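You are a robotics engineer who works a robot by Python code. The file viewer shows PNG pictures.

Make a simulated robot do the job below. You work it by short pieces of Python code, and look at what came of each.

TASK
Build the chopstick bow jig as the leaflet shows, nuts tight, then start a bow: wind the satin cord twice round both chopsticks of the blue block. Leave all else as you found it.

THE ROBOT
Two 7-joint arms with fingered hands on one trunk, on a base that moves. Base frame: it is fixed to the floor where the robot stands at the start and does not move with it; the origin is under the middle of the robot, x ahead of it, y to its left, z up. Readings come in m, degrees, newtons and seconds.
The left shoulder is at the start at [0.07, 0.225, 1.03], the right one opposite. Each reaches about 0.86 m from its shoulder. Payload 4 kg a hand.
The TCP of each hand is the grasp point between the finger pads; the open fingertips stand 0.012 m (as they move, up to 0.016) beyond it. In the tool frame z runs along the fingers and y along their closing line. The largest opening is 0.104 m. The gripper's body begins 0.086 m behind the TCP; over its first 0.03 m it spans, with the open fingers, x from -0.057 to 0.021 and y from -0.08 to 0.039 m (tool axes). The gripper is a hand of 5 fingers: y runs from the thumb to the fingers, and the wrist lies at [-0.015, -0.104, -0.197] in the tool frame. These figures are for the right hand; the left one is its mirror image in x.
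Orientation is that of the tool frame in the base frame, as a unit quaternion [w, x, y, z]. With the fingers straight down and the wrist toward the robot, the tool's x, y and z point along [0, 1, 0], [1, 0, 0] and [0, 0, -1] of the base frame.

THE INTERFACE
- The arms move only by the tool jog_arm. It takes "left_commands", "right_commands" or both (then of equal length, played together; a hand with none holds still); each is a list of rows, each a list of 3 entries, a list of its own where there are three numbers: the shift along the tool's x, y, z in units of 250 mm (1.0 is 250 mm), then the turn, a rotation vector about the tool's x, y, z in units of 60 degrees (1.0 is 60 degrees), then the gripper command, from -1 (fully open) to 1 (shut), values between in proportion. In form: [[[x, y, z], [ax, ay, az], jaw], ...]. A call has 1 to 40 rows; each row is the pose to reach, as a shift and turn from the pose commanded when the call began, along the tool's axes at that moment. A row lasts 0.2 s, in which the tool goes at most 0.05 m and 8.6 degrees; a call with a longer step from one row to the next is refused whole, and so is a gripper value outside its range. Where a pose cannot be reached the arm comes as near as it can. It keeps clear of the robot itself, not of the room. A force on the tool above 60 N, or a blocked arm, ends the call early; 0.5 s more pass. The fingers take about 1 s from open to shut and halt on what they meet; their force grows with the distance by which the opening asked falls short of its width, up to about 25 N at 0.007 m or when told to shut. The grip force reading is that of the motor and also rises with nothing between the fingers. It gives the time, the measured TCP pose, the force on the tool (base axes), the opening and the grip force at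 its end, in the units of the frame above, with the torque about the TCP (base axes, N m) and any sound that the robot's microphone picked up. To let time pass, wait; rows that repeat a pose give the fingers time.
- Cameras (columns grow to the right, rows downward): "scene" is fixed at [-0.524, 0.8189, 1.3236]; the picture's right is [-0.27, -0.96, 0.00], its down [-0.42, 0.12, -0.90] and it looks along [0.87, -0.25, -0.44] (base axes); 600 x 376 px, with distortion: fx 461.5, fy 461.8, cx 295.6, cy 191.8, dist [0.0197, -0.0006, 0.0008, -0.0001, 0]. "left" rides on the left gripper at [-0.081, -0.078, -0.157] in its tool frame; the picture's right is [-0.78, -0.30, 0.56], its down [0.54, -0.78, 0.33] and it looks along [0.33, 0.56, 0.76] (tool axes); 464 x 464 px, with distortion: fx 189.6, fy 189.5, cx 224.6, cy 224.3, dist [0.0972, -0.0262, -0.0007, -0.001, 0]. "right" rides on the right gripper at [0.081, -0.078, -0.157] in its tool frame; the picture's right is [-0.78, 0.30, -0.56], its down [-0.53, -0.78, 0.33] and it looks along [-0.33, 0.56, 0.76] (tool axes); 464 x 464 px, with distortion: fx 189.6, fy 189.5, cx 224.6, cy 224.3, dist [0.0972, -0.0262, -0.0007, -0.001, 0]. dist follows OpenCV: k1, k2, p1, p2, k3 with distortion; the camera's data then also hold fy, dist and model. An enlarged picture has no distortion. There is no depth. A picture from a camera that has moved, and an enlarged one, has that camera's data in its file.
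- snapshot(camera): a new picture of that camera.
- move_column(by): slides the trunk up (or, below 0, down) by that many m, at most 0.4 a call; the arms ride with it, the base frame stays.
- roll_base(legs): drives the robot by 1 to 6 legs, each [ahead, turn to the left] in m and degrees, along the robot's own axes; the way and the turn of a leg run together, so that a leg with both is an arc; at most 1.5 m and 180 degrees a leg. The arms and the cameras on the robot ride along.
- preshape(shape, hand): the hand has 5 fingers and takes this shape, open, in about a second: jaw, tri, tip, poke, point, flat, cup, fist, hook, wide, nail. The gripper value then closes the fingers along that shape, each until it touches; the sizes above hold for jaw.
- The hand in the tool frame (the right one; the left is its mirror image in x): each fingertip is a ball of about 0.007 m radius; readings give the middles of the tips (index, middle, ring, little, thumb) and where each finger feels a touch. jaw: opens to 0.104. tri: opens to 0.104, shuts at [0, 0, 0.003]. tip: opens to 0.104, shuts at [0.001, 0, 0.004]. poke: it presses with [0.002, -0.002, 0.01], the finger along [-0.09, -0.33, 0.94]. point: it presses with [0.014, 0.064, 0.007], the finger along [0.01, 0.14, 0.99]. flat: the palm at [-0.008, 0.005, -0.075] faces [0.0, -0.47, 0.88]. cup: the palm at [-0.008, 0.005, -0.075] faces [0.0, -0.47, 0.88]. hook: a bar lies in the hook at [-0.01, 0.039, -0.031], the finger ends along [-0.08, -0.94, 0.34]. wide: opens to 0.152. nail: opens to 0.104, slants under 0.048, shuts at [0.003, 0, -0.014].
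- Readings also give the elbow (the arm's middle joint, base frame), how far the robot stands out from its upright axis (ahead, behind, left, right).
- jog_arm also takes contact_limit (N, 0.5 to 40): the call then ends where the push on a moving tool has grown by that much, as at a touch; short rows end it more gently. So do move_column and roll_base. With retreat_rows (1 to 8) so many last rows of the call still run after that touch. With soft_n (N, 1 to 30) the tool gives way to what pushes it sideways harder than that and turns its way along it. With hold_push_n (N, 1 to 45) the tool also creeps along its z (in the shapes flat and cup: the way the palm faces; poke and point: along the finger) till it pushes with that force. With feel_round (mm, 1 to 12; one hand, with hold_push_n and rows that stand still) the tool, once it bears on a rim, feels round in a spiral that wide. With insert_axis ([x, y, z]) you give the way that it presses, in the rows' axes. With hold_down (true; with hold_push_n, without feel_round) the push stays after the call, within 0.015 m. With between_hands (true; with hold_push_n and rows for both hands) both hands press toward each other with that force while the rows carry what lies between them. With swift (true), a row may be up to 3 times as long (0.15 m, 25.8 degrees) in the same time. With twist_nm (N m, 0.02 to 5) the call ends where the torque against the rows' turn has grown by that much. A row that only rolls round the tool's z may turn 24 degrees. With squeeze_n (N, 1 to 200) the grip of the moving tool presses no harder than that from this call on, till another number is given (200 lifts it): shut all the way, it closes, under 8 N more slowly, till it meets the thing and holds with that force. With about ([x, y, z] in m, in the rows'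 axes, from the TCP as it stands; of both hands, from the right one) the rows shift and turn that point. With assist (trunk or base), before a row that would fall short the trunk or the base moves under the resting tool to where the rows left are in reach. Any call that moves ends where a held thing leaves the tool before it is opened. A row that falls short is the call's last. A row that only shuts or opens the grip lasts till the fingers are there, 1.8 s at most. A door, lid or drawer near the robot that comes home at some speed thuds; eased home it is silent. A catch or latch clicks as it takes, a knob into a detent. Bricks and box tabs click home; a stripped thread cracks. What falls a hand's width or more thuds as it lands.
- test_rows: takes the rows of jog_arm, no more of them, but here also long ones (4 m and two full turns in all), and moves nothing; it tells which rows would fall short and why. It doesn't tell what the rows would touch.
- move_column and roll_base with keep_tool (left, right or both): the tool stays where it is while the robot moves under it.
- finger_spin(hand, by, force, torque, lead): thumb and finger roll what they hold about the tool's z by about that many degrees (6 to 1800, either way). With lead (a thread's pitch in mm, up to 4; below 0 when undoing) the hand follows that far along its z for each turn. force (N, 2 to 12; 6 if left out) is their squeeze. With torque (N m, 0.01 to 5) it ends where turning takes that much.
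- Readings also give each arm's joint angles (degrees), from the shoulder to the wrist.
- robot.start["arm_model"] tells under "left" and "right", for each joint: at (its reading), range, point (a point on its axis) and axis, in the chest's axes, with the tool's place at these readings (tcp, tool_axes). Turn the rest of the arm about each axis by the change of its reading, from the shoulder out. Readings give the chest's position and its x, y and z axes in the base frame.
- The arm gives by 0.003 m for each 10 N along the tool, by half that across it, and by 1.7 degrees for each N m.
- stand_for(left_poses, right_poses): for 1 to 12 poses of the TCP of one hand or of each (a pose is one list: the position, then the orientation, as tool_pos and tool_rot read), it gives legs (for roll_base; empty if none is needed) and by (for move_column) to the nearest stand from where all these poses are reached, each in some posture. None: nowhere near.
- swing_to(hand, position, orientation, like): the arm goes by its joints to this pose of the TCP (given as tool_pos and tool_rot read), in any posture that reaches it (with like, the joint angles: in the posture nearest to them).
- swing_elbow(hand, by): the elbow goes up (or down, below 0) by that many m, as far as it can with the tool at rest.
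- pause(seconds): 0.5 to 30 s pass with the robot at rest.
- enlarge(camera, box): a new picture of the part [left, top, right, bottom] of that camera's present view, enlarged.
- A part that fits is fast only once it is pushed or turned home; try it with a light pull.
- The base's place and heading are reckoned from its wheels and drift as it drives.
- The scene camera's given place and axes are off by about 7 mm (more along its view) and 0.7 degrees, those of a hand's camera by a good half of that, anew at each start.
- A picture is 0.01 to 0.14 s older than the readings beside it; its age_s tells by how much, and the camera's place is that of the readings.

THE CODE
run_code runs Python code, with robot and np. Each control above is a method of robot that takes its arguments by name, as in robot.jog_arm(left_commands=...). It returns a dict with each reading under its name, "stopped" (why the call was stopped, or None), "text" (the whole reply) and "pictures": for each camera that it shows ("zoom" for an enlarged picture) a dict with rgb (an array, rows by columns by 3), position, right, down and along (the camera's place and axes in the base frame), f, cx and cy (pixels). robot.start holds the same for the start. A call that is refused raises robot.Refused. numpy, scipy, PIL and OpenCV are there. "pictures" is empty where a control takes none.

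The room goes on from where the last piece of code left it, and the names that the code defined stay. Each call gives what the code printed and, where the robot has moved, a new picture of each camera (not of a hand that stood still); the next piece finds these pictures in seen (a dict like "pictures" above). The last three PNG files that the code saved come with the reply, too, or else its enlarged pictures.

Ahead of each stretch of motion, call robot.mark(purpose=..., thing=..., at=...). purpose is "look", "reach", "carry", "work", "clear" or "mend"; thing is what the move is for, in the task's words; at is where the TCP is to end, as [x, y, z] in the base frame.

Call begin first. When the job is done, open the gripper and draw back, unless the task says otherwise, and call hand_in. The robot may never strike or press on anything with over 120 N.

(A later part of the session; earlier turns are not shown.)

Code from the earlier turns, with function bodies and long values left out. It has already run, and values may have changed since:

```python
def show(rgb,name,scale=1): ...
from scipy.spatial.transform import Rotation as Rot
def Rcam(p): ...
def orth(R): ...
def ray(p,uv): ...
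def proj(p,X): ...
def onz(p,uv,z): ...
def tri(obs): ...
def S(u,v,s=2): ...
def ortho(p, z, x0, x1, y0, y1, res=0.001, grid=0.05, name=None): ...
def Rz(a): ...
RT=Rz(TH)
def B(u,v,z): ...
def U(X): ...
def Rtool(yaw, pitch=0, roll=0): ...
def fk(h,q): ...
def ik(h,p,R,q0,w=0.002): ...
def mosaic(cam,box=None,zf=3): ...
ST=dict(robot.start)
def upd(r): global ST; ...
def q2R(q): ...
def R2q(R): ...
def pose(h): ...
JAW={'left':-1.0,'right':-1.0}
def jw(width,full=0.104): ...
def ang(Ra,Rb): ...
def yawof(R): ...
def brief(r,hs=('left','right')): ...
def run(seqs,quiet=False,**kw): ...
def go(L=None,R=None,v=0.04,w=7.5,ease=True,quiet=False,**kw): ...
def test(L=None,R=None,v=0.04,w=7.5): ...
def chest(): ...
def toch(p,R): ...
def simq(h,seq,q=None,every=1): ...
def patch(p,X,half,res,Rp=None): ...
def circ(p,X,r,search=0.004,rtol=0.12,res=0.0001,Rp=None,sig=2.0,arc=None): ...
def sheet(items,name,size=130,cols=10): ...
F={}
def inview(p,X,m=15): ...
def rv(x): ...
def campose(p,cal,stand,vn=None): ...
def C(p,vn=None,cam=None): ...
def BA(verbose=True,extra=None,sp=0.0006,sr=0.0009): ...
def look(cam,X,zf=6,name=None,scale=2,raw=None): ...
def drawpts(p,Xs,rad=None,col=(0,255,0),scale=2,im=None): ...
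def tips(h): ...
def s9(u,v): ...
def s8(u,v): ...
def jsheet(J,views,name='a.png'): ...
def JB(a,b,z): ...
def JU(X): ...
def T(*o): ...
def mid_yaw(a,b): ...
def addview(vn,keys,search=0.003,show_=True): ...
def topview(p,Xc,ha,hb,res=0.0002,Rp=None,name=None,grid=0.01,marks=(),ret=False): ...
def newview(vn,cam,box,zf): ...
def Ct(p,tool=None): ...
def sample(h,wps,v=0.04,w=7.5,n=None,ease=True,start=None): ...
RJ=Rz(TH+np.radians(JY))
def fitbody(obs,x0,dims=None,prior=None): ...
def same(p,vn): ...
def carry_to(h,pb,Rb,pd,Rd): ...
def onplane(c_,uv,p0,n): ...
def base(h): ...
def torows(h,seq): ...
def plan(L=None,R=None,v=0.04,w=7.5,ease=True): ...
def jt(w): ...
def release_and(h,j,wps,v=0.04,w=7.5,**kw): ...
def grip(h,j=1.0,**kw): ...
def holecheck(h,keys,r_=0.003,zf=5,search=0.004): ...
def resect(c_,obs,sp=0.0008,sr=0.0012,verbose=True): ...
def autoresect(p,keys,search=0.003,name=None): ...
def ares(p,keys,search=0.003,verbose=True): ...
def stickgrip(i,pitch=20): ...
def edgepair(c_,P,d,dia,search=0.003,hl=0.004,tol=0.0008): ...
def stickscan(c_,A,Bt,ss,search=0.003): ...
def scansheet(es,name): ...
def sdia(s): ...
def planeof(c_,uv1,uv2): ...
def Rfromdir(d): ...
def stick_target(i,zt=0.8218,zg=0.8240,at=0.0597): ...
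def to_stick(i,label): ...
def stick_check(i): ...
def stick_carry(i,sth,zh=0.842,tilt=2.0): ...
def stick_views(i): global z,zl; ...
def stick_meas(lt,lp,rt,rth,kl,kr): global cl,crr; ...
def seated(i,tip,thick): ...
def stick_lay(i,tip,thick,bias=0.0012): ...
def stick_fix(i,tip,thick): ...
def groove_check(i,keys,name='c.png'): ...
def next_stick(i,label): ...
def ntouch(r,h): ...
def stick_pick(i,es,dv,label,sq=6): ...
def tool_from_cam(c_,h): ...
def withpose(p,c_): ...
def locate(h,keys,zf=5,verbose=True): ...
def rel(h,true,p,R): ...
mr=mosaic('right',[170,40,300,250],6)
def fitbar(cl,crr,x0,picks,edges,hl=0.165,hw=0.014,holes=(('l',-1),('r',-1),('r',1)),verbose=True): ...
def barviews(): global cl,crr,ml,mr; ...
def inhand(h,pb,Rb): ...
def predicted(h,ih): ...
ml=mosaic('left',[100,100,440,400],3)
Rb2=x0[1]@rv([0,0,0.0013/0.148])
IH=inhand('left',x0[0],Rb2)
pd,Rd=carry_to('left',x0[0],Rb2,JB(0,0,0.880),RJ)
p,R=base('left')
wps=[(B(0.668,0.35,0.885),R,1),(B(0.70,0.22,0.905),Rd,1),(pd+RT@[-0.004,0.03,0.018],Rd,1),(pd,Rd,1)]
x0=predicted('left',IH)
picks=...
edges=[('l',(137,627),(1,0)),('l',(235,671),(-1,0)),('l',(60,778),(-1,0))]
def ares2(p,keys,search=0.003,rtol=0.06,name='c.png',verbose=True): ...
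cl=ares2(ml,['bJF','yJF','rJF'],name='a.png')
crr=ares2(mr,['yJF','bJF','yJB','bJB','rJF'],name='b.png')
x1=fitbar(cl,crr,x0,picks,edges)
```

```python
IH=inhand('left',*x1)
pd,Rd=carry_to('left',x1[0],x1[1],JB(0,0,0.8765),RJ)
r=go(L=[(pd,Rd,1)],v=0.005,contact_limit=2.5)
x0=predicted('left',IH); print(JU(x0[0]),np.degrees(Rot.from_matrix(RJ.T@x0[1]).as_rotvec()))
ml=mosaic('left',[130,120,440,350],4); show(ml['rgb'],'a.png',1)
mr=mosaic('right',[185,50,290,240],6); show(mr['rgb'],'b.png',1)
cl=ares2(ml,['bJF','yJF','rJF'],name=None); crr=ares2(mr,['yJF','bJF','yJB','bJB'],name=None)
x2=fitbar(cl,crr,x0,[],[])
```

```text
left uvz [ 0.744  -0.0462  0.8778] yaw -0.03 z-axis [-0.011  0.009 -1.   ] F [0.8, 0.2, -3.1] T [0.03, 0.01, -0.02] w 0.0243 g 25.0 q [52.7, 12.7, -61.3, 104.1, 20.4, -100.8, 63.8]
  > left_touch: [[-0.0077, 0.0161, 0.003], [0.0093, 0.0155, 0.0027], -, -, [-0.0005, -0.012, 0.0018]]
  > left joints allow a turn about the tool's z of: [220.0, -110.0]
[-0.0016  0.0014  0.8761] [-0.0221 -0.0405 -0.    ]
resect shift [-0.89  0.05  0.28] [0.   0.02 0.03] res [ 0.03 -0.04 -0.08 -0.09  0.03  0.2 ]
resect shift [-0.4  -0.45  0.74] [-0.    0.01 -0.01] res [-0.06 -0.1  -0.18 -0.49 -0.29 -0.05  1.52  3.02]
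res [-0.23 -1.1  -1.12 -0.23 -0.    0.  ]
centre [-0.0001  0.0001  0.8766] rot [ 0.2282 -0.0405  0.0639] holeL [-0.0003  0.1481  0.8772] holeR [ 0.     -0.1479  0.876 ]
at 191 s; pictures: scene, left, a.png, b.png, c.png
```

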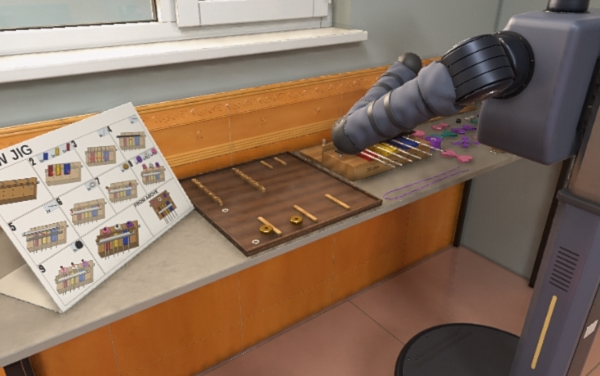

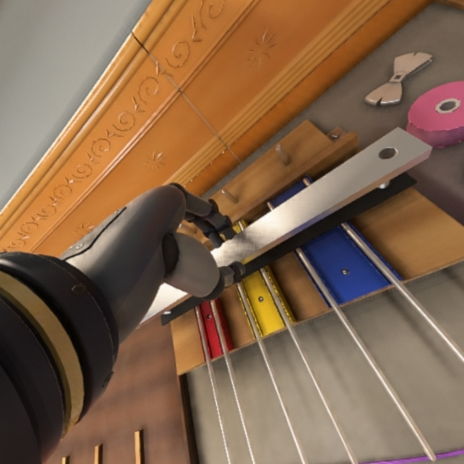

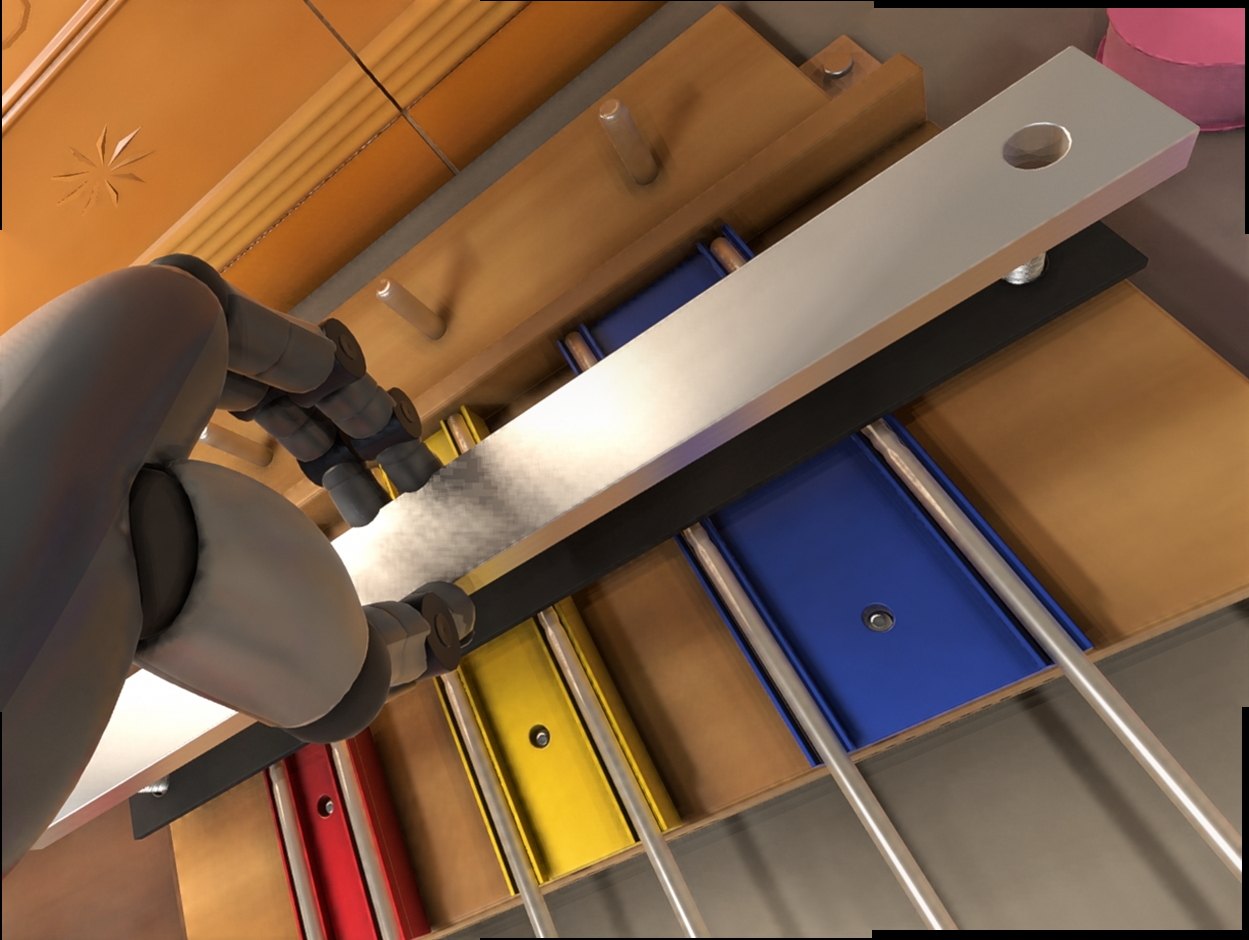

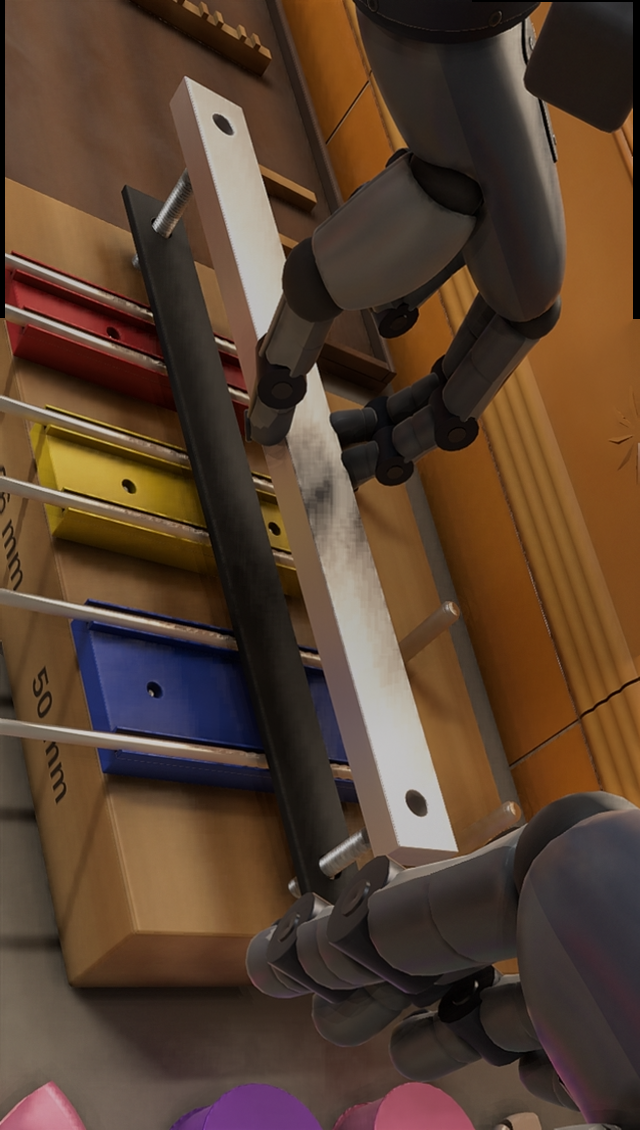

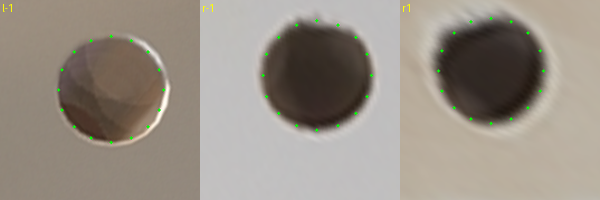

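```python
crr=ares2(mr,['yJF','bJF','yJB','rJF'],name=None)
picks=[('l',(1037,146),0,-1),('l',(1073,46),1,-1),('l',(1199,130),-1,-1),('r',(223,124),0,1),('r',(415,802),0,-1),('r',(185,76),-1,1),('r',(241,107),1,1),('r',(398,846),-1,-1),('r',(457,853),1,-1)]
edges=[('l',(140,668),(1,0)),('l',(235,713),(-1,0)),('l',(60,820),(-1,0))]
x2=fitbar(cl,crr,x0,picks,edges)
```

```text
resect shift [-0.11  0.73 -0.15] [-0.02 -0.    0.  ] res [ 0.09 -0.09 -0.04 -0.24  0.03  0.03 -0.09  0.25]
res [-0.18 -0.34  0.23 -0.36 -0.22 -0.24  0.07  0.06 -0.06  0.04  0.1  -0.16 -0.16 -0.51 -0.73 -0.08 -0.1   0.03  0.13  0.01  0.19]
centre [-0.0003  0.0003  0.8764] rot [ 0.0757  0.3373 -0.0196] holeL [-0.0002  0.1483  0.8766] holeR [-0.0003 -0.1477  0.8762]
at 191 s; pictures: c.png
```

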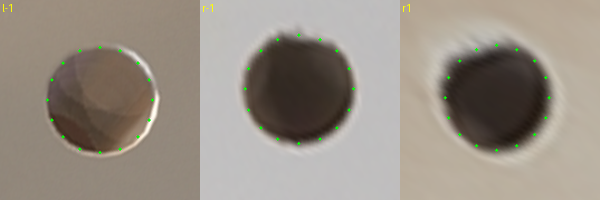

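```python
IH=inhand('left',*x2)
p,R=base('left')
r=go(L=[(p+RJ@[0.0002,-0.0002,-0.016],R,1)],v=0.005,contact_limit=2.0)
x0=predicted('left',IH); print(JU(x0[0]))
mr=mosaic('right',[185,50,290,240],6); show(mr['rgb'],'b.png',1)
```

```text
left uvz [ 0.7441 -0.0477  0.8605] yaw -0.03 z-axis [-0.011  0.009 -1.   ] F [0.2, -0.7, -2.8] T [-0.01, 0.03, -0.01] w 0.0243 g 25.1 q [51.1, 13.0, -62.3, 103.3, 19.0, -98.8, 64.1]
  > left_touch: [[-0.0077, 0.0153, 0.0034], [0.0095, 0.0151, 0.0031], -, -, [-0.0011, -0.0118, 0.0027]]
  > left joints allow a turn about the tool's z of: [220.0, -110.0]
[-0.0002 -0.0011  0.8591]
at 192 s; pictures: scene, left, b.png
```

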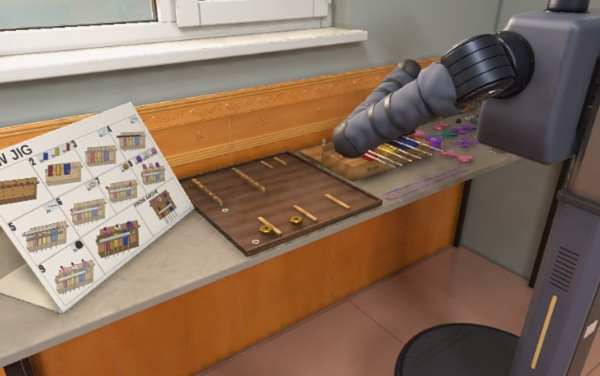

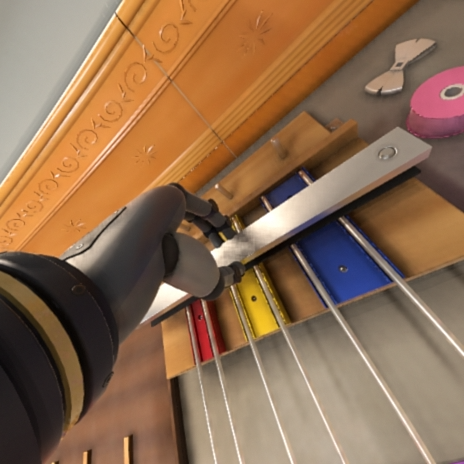

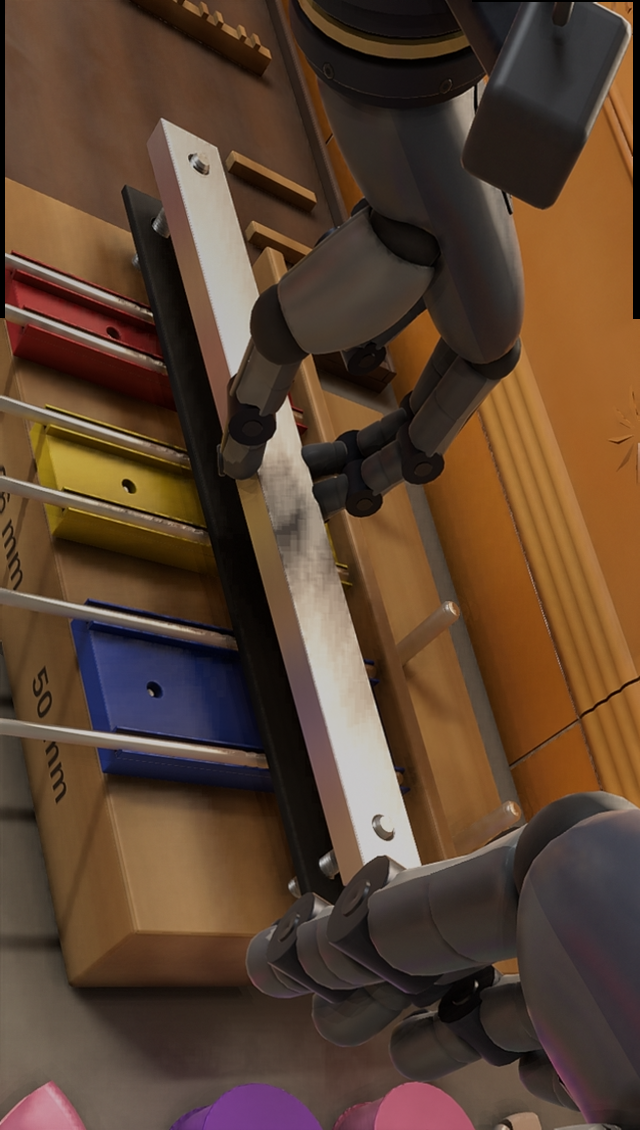

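```python
p,R=base('left'); p,R=pose('left')
JAW['left']=1
p0,R0_=base('left')
r=go(L=[(p0+[0,0,-0.022],R0_,1)],v=0.004,contact_limit=3.5)
x0=predicted('left',IH); print(JU(x0[0]))
mr=mosaic('right',[185,50,290,240],6); show(mr['rgb'],'b.png',1)
```

```text
left uvz [ 0.7435 -0.0477  0.8436] yaw -0.03 z-axis [-0.009  0.006 -1.   ] F [-0.4, 0.6, -1.2] T [-0.01, -0.06, 0.03] w 0.0242 g 25.1 q [49.4, 13.3, -63.2, 102.3, 17.4, -96.5, 64.4]
  > left_touch: [[-0.0075, 0.0163, 0.0045], [0.0092, 0.0151, 0.0024], -, -, [-0.0014, -0.0118, 0.0016]]
  > left joints allow a turn about the tool's z of: [220.0, -30.0]
  > stopped in row 7 (left hand): the force on the tool changed by as much as was asked; the commanded pose now lies on the row's line, as far along as the tool got
STOPPED stopped in row 7 (left hand): the force on the tool changed by as much as was asked; the commanded pose now lies on the row's line, as far along as the tool got
[-0.0008 -0.0012  0.8422]
at 194 s; pictures: scene, left, b.png
```

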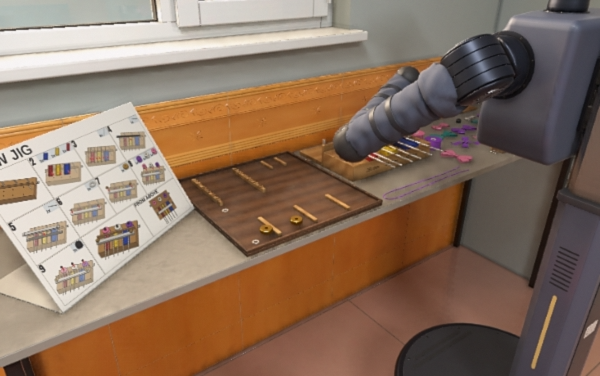

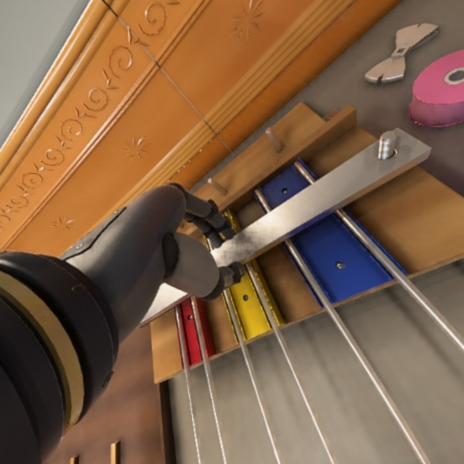

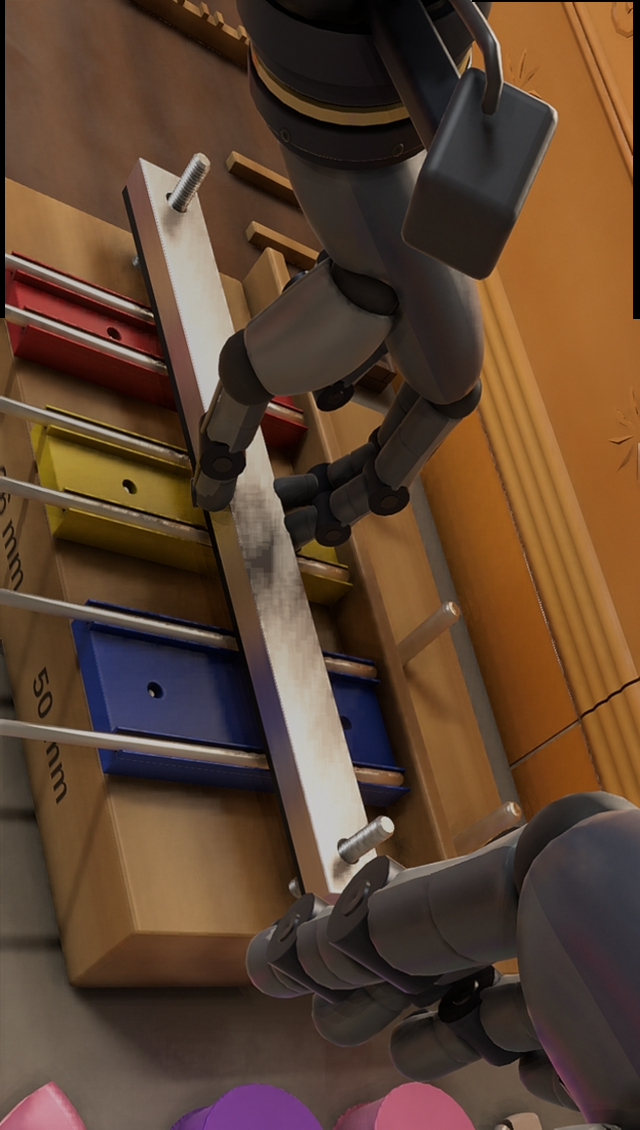

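```python
sc=robot.snapshot(camera='scene')['pictures']['scene']; sc['cam']='scene'; cs=C(sc)
for uv in [(193,208),(62,312)]: print(U(onz(cs,uv,0.761)))
m=mosaic('scene',[0,95,200,320],6); show(m['rgb'],'a.png',1)
```

```text
[0.7803 0.5628 0.761 ]
[0.5476 0.9162 0.761 ]
at 194 s; pictures: a.png
```

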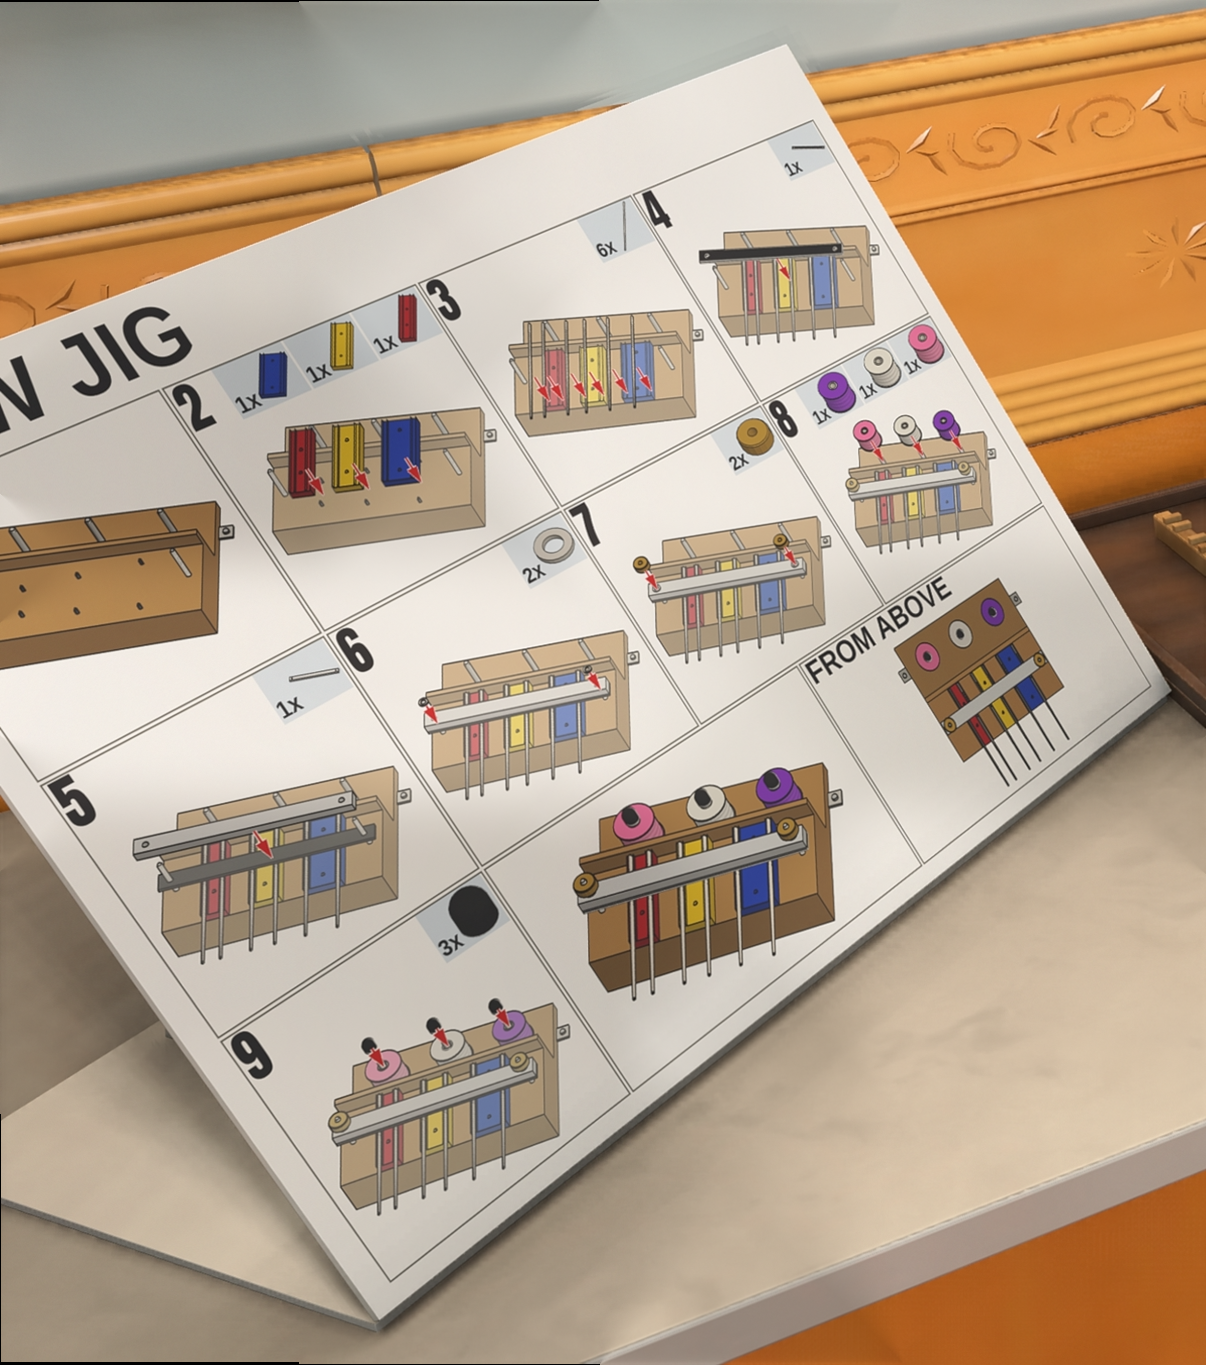

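```python
print([(j_['range']) for j_ in robot.start['arm_model']['left']['joints']] if 'joints' in robot.start['arm_model']['left'] else robot.start['arm_model']['left'])
wB=F['washB'][0]; wF=F['washF'][0]
p,R=base('left'); j=jt(0.046); JAW['left']=j
for yw in (0,15,30):
    wps=[(p+[0,0,0.04],R,j),(B(0.74,0.08,0.905),Rtool(yw*0.3),j),(B(0.715,0.38,0.885),Rtool(yw*0.85),j),(np.r_[wB[:2],0.83],Rtool(yw),j),(np.r_[wB[:2],0.765],Rtool(yw),j)]
    s=plan(L=wps); print(yw); q=simq('left',s['left'],every=100); test(L=wps)
    wps=wps[:2]+[(B(0.6,0.40,0.885),Rtool(yw*0.85),j),(np.r_[wF[:2],0.83],Rtool(yw),j),(np.r_[wF[:2],0.765],Rtool(yw),j)]
    s=plan(L=wps); q=simq('left',s['left'],every=100); test(L=wps)
JAW['left']=1
```

```text
{'at': [-37.36, 66.33, 76.59, 119.71, 85.08, -93.91, 6.55], 'range': [[-66.0, 170.0], [-23.0, 147.0], [-147.0, 147.0], [2.0, 144.0], [-164.0, 164.0], [-115.0, 115.0], [-172.0, 172.0]], 'point': [[0.0699, 0.1548, 0.0001], [0.0699, 0.2248, 0.0001], [0.0458, 0.3154, -0.0314], [0.004, 0.5348, -0.0938], [0.0814, 0.5432, -0.0291], [0.2395, 0.519, 0.1081], [0.2726, 0.519, 0.0642]], 'axis': [[0.0, -1.0, -0.0002], [0.7949, 0.0001, -0.6068], [0.2436, -0.9159, 0.319], [0.6443, -0.0929, -0.7591], [-0.7504, 0.1148, -0.651], [-0.0918, -0.9934, -0.0693], [-0.6019, -0.0001, 0.7986]], 'slides': [False, False, False, False, False, False, False], 'tcp': [0.344, 0.5041, -0.0891], 'tool_axes': [[0.0007, 1.0, 0.0006], [1.0, -0.0007, 0.0001], [0.0001, 0.0006, -1.0]]}
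0
0 [ 51.  13. -62. 103.  19. -99.  64.] [0.54 0.24 0.95]
18 [  3.  75. -20.  85.  76. -35.   0.] [0.31 0.5  1.06]
19 rows: every row is in reach
left fingertips at the last pose, as now bent (base frame): [[0.528, 0.71, 0.762], [0.523, 0.726, 0.763], [0.495, 0.733, 0.832], [0.49, 0.744, 0.838], [0.491, 0.705, 0.765]]
0 [ 51.  13. -62. 103.  19. -99.  64.] [0.54 0.24 0.95]
19 [ 33. 106. -86. 105.  34.   0.  58.] [0.25 0.51 1.21]
20 rows: every row is in reach
left fingertips at the last pose, as now bent (base frame): [[0.365, 0.665, 0.763], [0.359, 0.682, 0.764], [0.332, 0.689, 0.833], [0.326, 0.699, 0.839], [0.327, 0.66, 0.766]]
15
0 [ 51.  13. -62. 103.  19. -99.  64.] [0.54 0.24 0.95]
18 [  3.  75. -21.  90.  55. -39.  32.] [0.31 0.5  1.06]
19 rows: every row is in reach
left fingertips at the last pose, as now bent (base frame): [[0.528, 0.716, 0.762], [0.518, 0.73, 0.763], [0.49, 0.729, 0.832], [0.482, 0.738, 0.838], [0.493, 0.701, 0.765]]
0 [ 51.  13. -62. 103.  19. -99.  64.] [0.54 0.24 0.95]
19 [ 35. 106. -87. 110.   5. -14.  98.] [0.25 0.51 1.21]
20 rows: every row is in reach
left fingertips at the last pose, as now bent (base frame): [[0.364, 0.671, 0.763], [0.355, 0.685, 0.764], [0.326, 0.685, 0.833], [0.318, 0.694, 0.839], [0.33, 0.656, 0.766]]
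30
0 [ 51.  13. -62. 103.  19. -99.  64.] [0.54 0.24 0.95]
18 [  5.  72. -21.  93.  41. -50.  54.] [0.31 0.5  1.05]
19 rows: every row is in reach
left fingertips at the last pose, as now bent (base frame): [[0.526, 0.721, 0.762], [0.513, 0.732, 0.764], [0.486, 0.724, 0.832], [0.475, 0.731, 0.838], [0.496, 0.698, 0.765]]
0 [ 51.  13. -62. 103.  19. -99.  64.] [0.54 0.24 0.95]
19 [ 20. 105. -75. 114.   6. -27. 113.] [0.27 0.51 1.22]
20 rows: every row is in reach
left fingertips at the last pose, as now bent (base frame): [[0.362, 0.676, 0.763], [0.349, 0.688, 0.764], [0.322, 0.68, 0.833], [0.312, 0.686, 0.839], [0.333, 0.653, 0.766]]
at 194 s; pictures: scene
```

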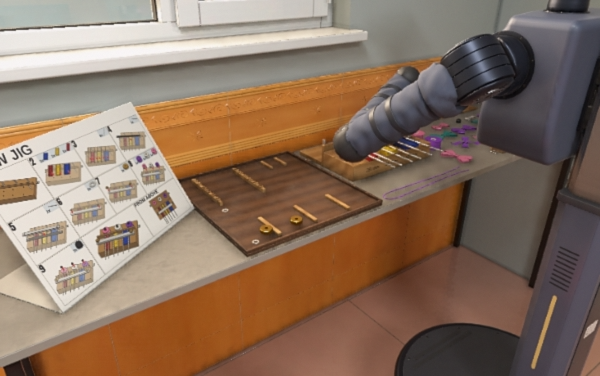

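```python
p,R=base('left'); j=jt(0.046); yw=15
wps=[(p+[0,0,0.04],R,j),(B(0.74,0.08,0.905),Rtool(yw*0.3),j),(B(0.715,0.38,0.885),Rtool(yw*0.85),j),(np.r_[wB[:2],0.815],Rtool(yw),j)]
robot.mark(purpose='clear',thing='silver bar',at=[float(x) for x in wps[0][0]])
JAW['left']=j; r=run({'left':[(p,R,j)]},quiet=True)
robot.mark(purpose='reach',thing='washer',at=[float(x) for x in np.r_[wB[:2],0.76]])
r=go(L=wps)
r=upd(robot.preshape(shape='nail',hand='left')); JAW['left']=-1; brief(r,['left']); print(ST['left_fingertips'])
z=look('right',JB(0,0,0.83),3,'a.png',2)
ml=mosaic('left',[100,100,440,460],3); show(ml['rgb'],'b.png')
```

```text
left uvz [0.7122 0.5082 0.8192] yaw 15.05 z-axis [-0.004 -0.001 -1.   ] F [0.5, 0.4, 0.1] T [0.04, 0.02, 0.0] w 0.0472 g 0.1 q [12.9, 84.5, -31.3, 94.0, 62.0, -39.4, 35.0]
  > left joints allow a turn about the tool's z of: [120.0, -180.0]
left uvz [0.7125 0.5079 0.8194] yaw 15.05 z-axis [-0.004 -0.001 -1.   ] F [0.6, 0.2, -0.8] T [0.0, -0.02, -0.02] w 0.1002 g 0.1 q [12.9, 84.5, -31.3, 94.1, 61.7, -39.5, 35.1]
[[-0.0006, 0.055, 0.0024], [0.0087, -0.0039, -0.0433], [0.0251, -0.007, -0.0547], [0.0359, -0.0086, -0.0618], [-0.0004, -0.059, 0.0024]]
at 200 s; pictures: scene, left, a.png, b.png
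```

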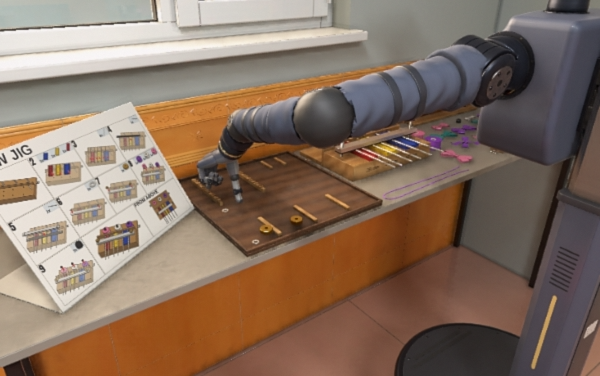

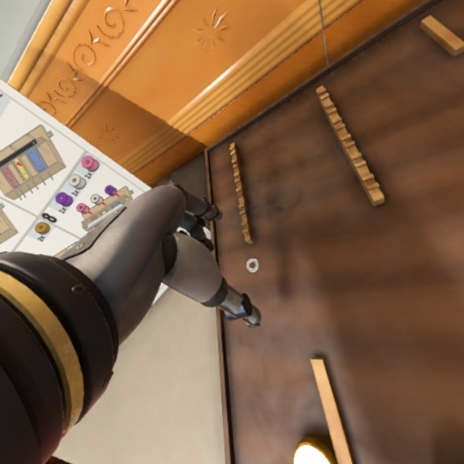

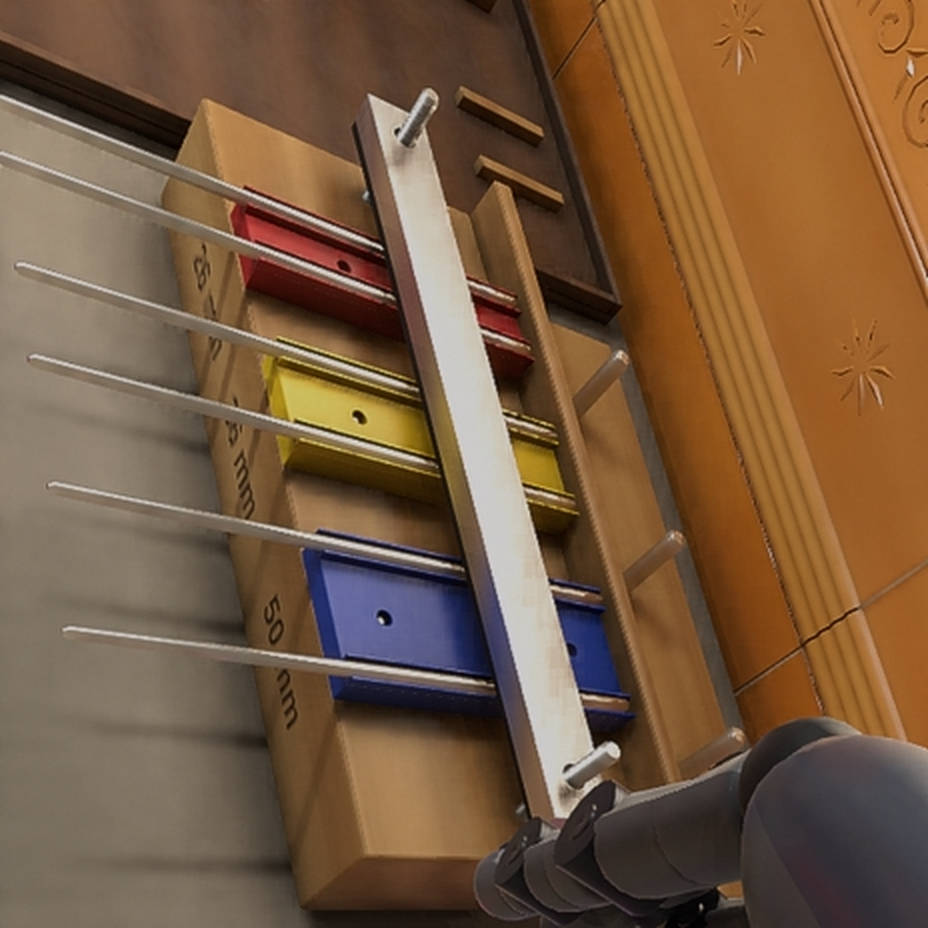

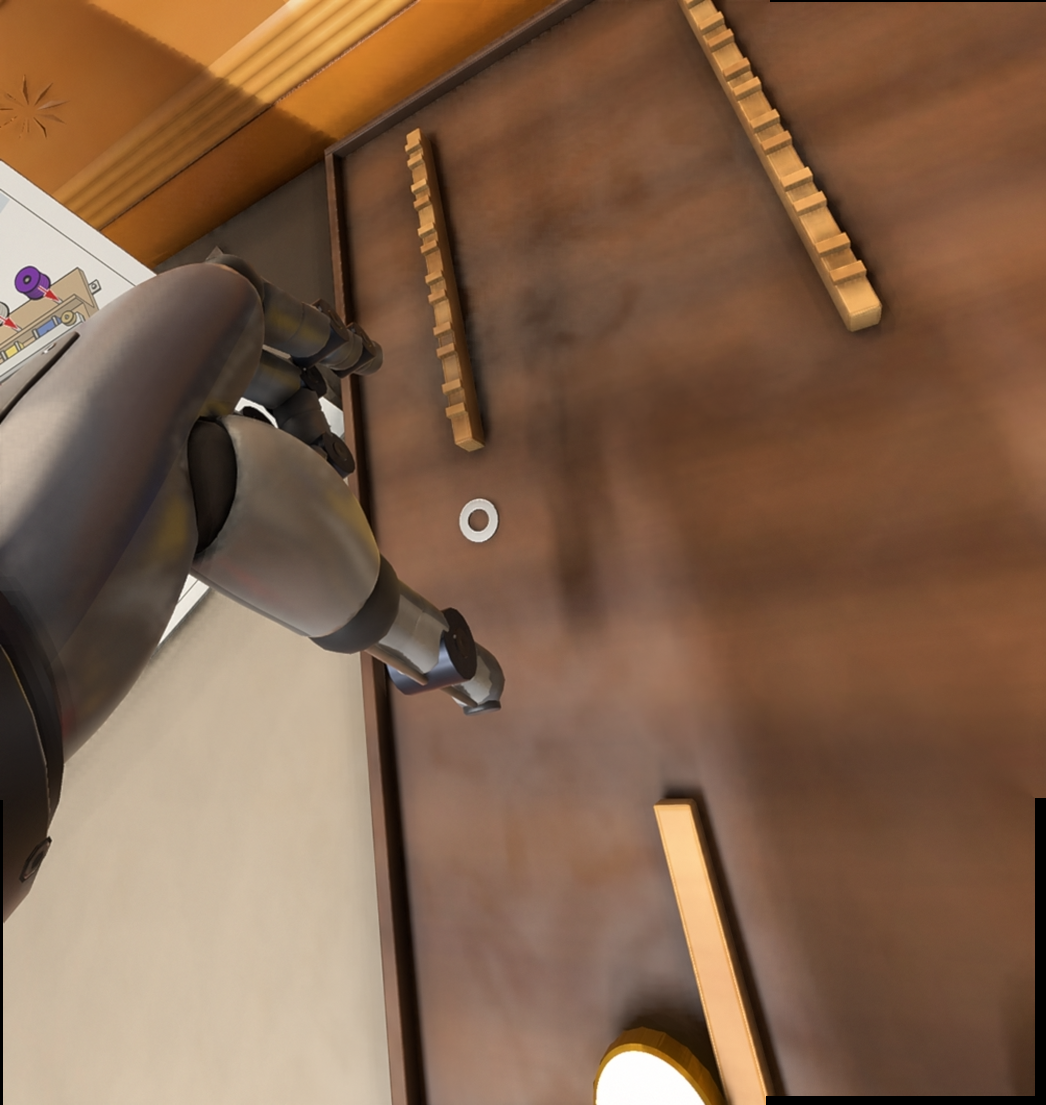

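```python
c_=Ct(ml)
hc=holecheck('left',['washB']); w0=hc['washB']; print(U(w0))
for uv,z_ in [((470,451),0.7674),((484,445),0.7674),((458,444),0.7755),((470,437),0.7755),((482,432),0.7755),((380,680),0.777),((347,450),0.777)]: print(uv,U(onz(c_,uv,z_)))
z=look('left',w0,6,'a.png',2)
```

```text
washB [-0.39  0.69  0.  ] r 7.98 s 1.27
[0.7098 0.5069 0.7688]
(470, 451) [0.7376 0.5066 0.7674]
(484, 445) [0.7384 0.5003 0.7674]
(458, 444) [0.7386 0.5076 0.7755]
(470, 437) [0.74   0.5022 0.7755]
(482, 432) [0.7405 0.4969 0.7755]
(380, 680) [0.6589 0.5506 0.777 ]
(347, 450) [0.7502 0.5597 0.777 ]
at 200 s; pictures: c.png, a.png
```

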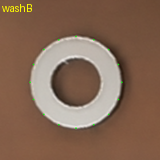

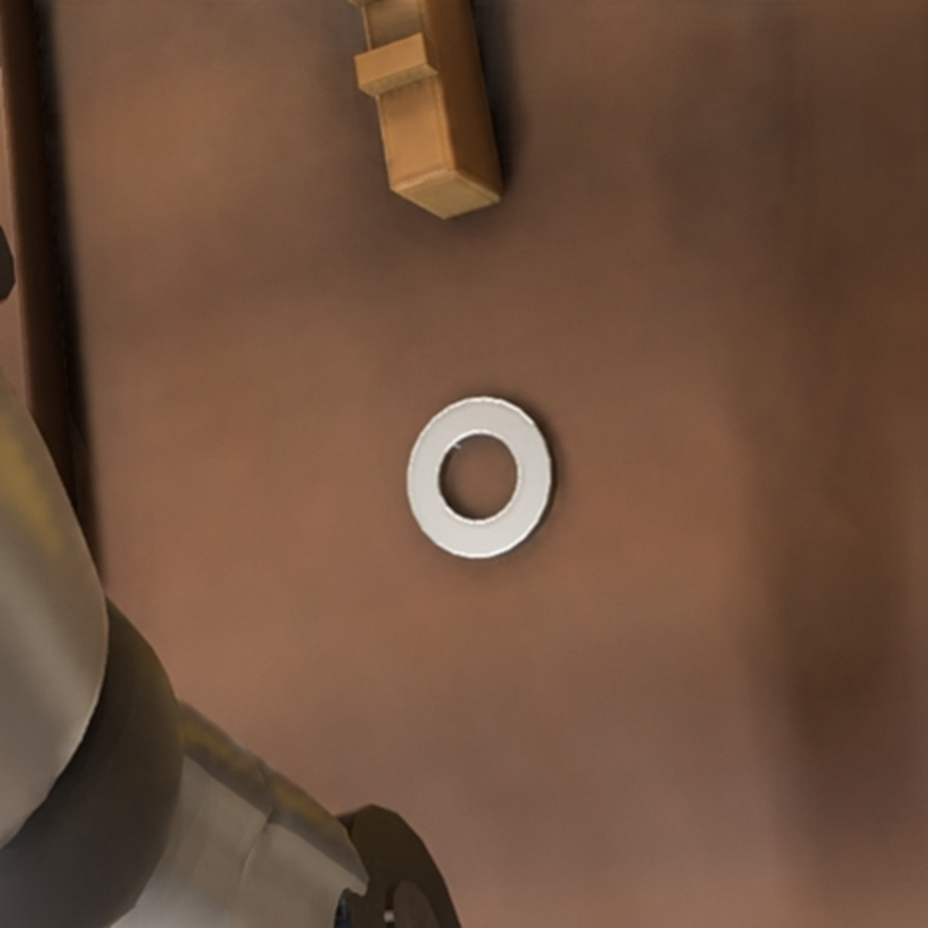

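```python
Rw=Rtool(40); j=jw(0.027)
r=go(L=[(np.r_[w0[:2],0.80],Rtool(30),jw(0.04)),(np.r_[w0[:2],0.783],Rw,j)],v=0.012,w=6)
print(ST['left_fingertips']); print([U(t) for t in tips('left')])
hc=holecheck('left',['washB']); print(U(hc['washB']))
z=look('left',w0+[0,0,0.01],3,'a.png',2)
z=look('scene',w0+[0,0,0.02],6,'b.png',1.5)
```

```text
left uvz [0.7082 0.5048 0.7815] yaw 39.79 z-axis [ 0.002 -0.001 -1.   ] F [-0.4, 0.1, -0.9] T [-0.02, 0.01, -0.02] w 0.0301 g 0.0 q [12.6, 75.5, -30.4, 96.2, 37.8, -56.6, 69.3]
  > left joints allow a turn about the tool's z of: [30.0, -150.0]
[[-0.0021, 0.0205, -0.0135], [0.0089, -0.0044, -0.0466], [0.0251, -0.007, -0.0547], [0.037, -0.0076, -0.0619], [-0.0022, -0.0234, -0.0148]]
[array([0.7253, 0.5163, 0.795 ]), array([0.6991, 0.5089, 0.8281]), array([0.6867, 0.5197, 0.8361]), array([0.6786, 0.5285, 0.8433]), array([0.6916, 0.4882, 0.7963])]
washB [-0.52  0.21  0.  ] r 7.98 s 1.33
[0.7096 0.5064 0.7688]
at 202 s; pictures: scene, left, c.png, a.png, b.png
```

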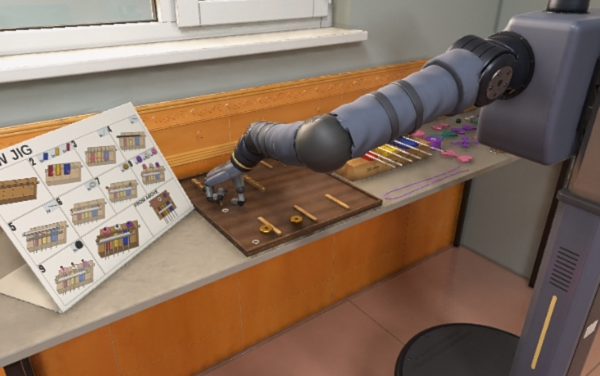

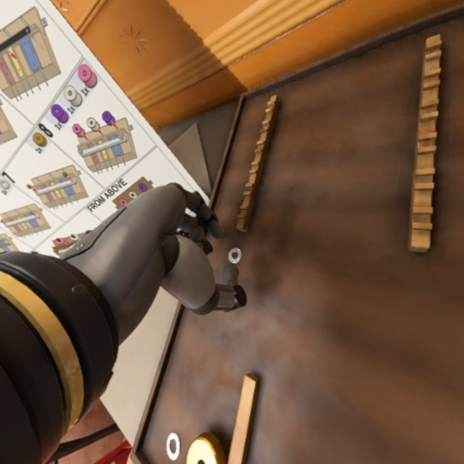

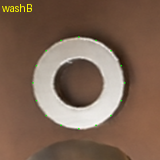

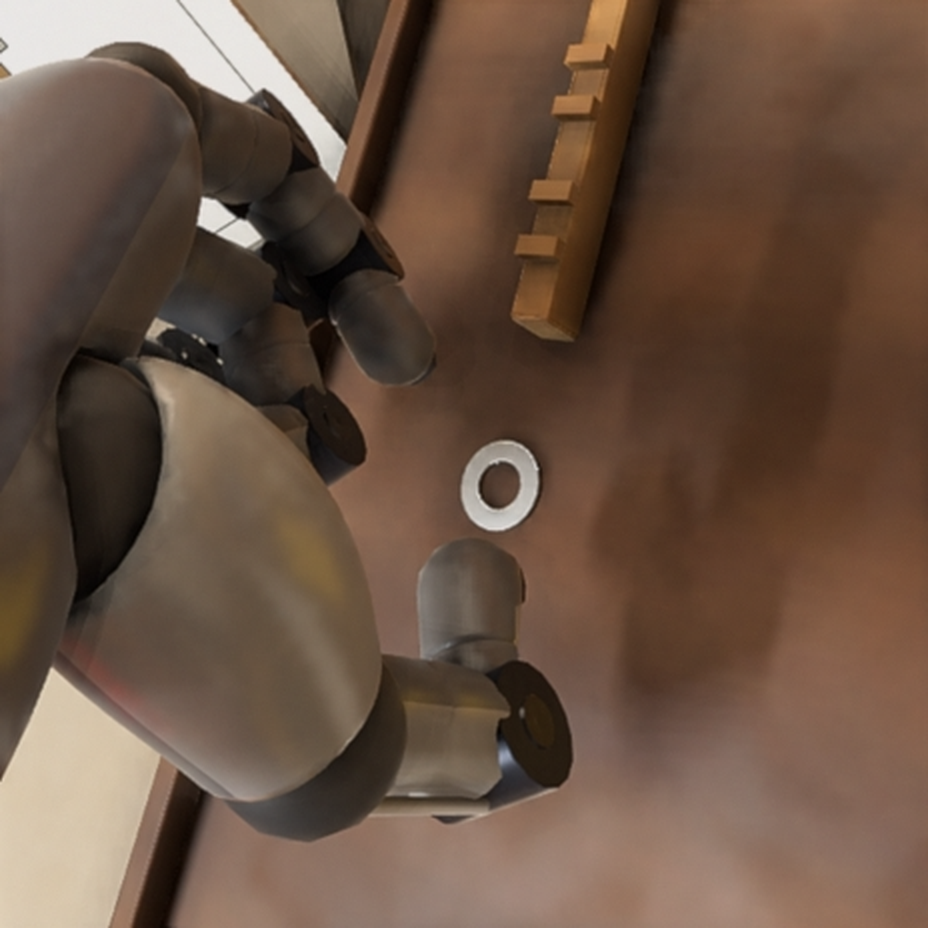

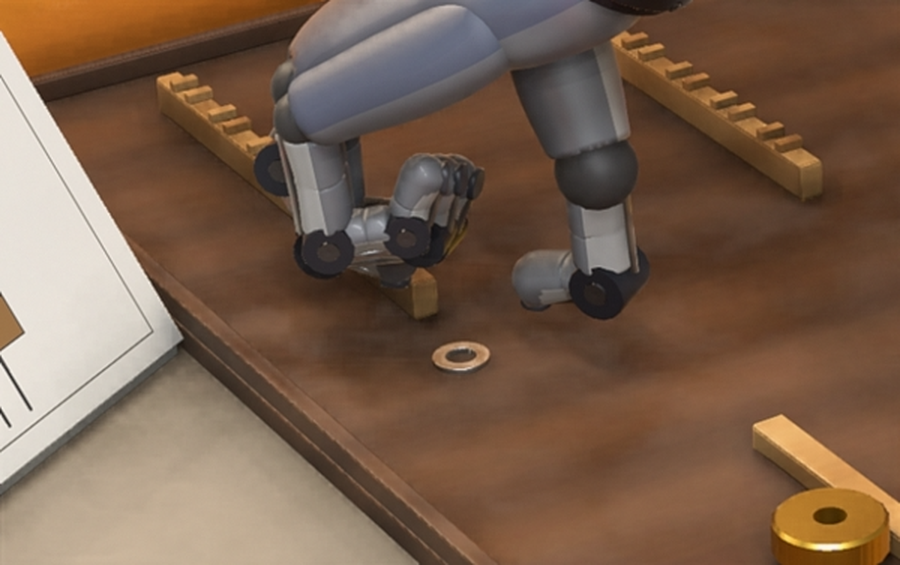

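```python
w0=hc['washB']; ft=np.array(ST['left_fingertips']); mid=(ft[0]+ft[4])/2; print(mid)
pd=np.r_[w0[:2],0.7674+0.012]-Rw@mid
r=go(L=[(pd,Rw,JAW['left'])],v=0.008,contact_limit=2.0)
def intool(h,X): p,R=pose(h); return R.T@(X-p)
hc=holecheck('left',['washB']); ft=np.array(ST['left_fingertips']); print(intool('left',hc['washB']),(ft[0]+ft[4])/2,ft[0],ft[4])
z=look('left',w0+[0,0,0.005],5,'a.png',2)
z=look('scene',w0+[0,0,0.02],6,'b.png',1.5)
```

```text
[-0.0022 -0.0014 -0.0141]
left uvz [0.7096 0.5103 0.7649] yaw 40.04 z-axis [-0.007  0.005 -1.   ] F [0.1, -0.6, 0.3] T [0.0, 0.0, 0.0] w 0.0279 g 0.1 q [14.3, 73.8, -33.1, 93.3, 36.6, -55.1, 69.0]
  > left joints allow a turn about the tool's z of: [30.0, -140.0]
washB [-0.92  0.29  0.  ] r 7.96 s 1.22
[-0.0027 -0.0027 -0.0039] [-0.0024 -0.0004 -0.0141] [-0.0021  0.0205 -0.0135] [-0.0027 -0.0214 -0.0147]
at 203 s; pictures: scene, left, c.png, a.png, b.png
```

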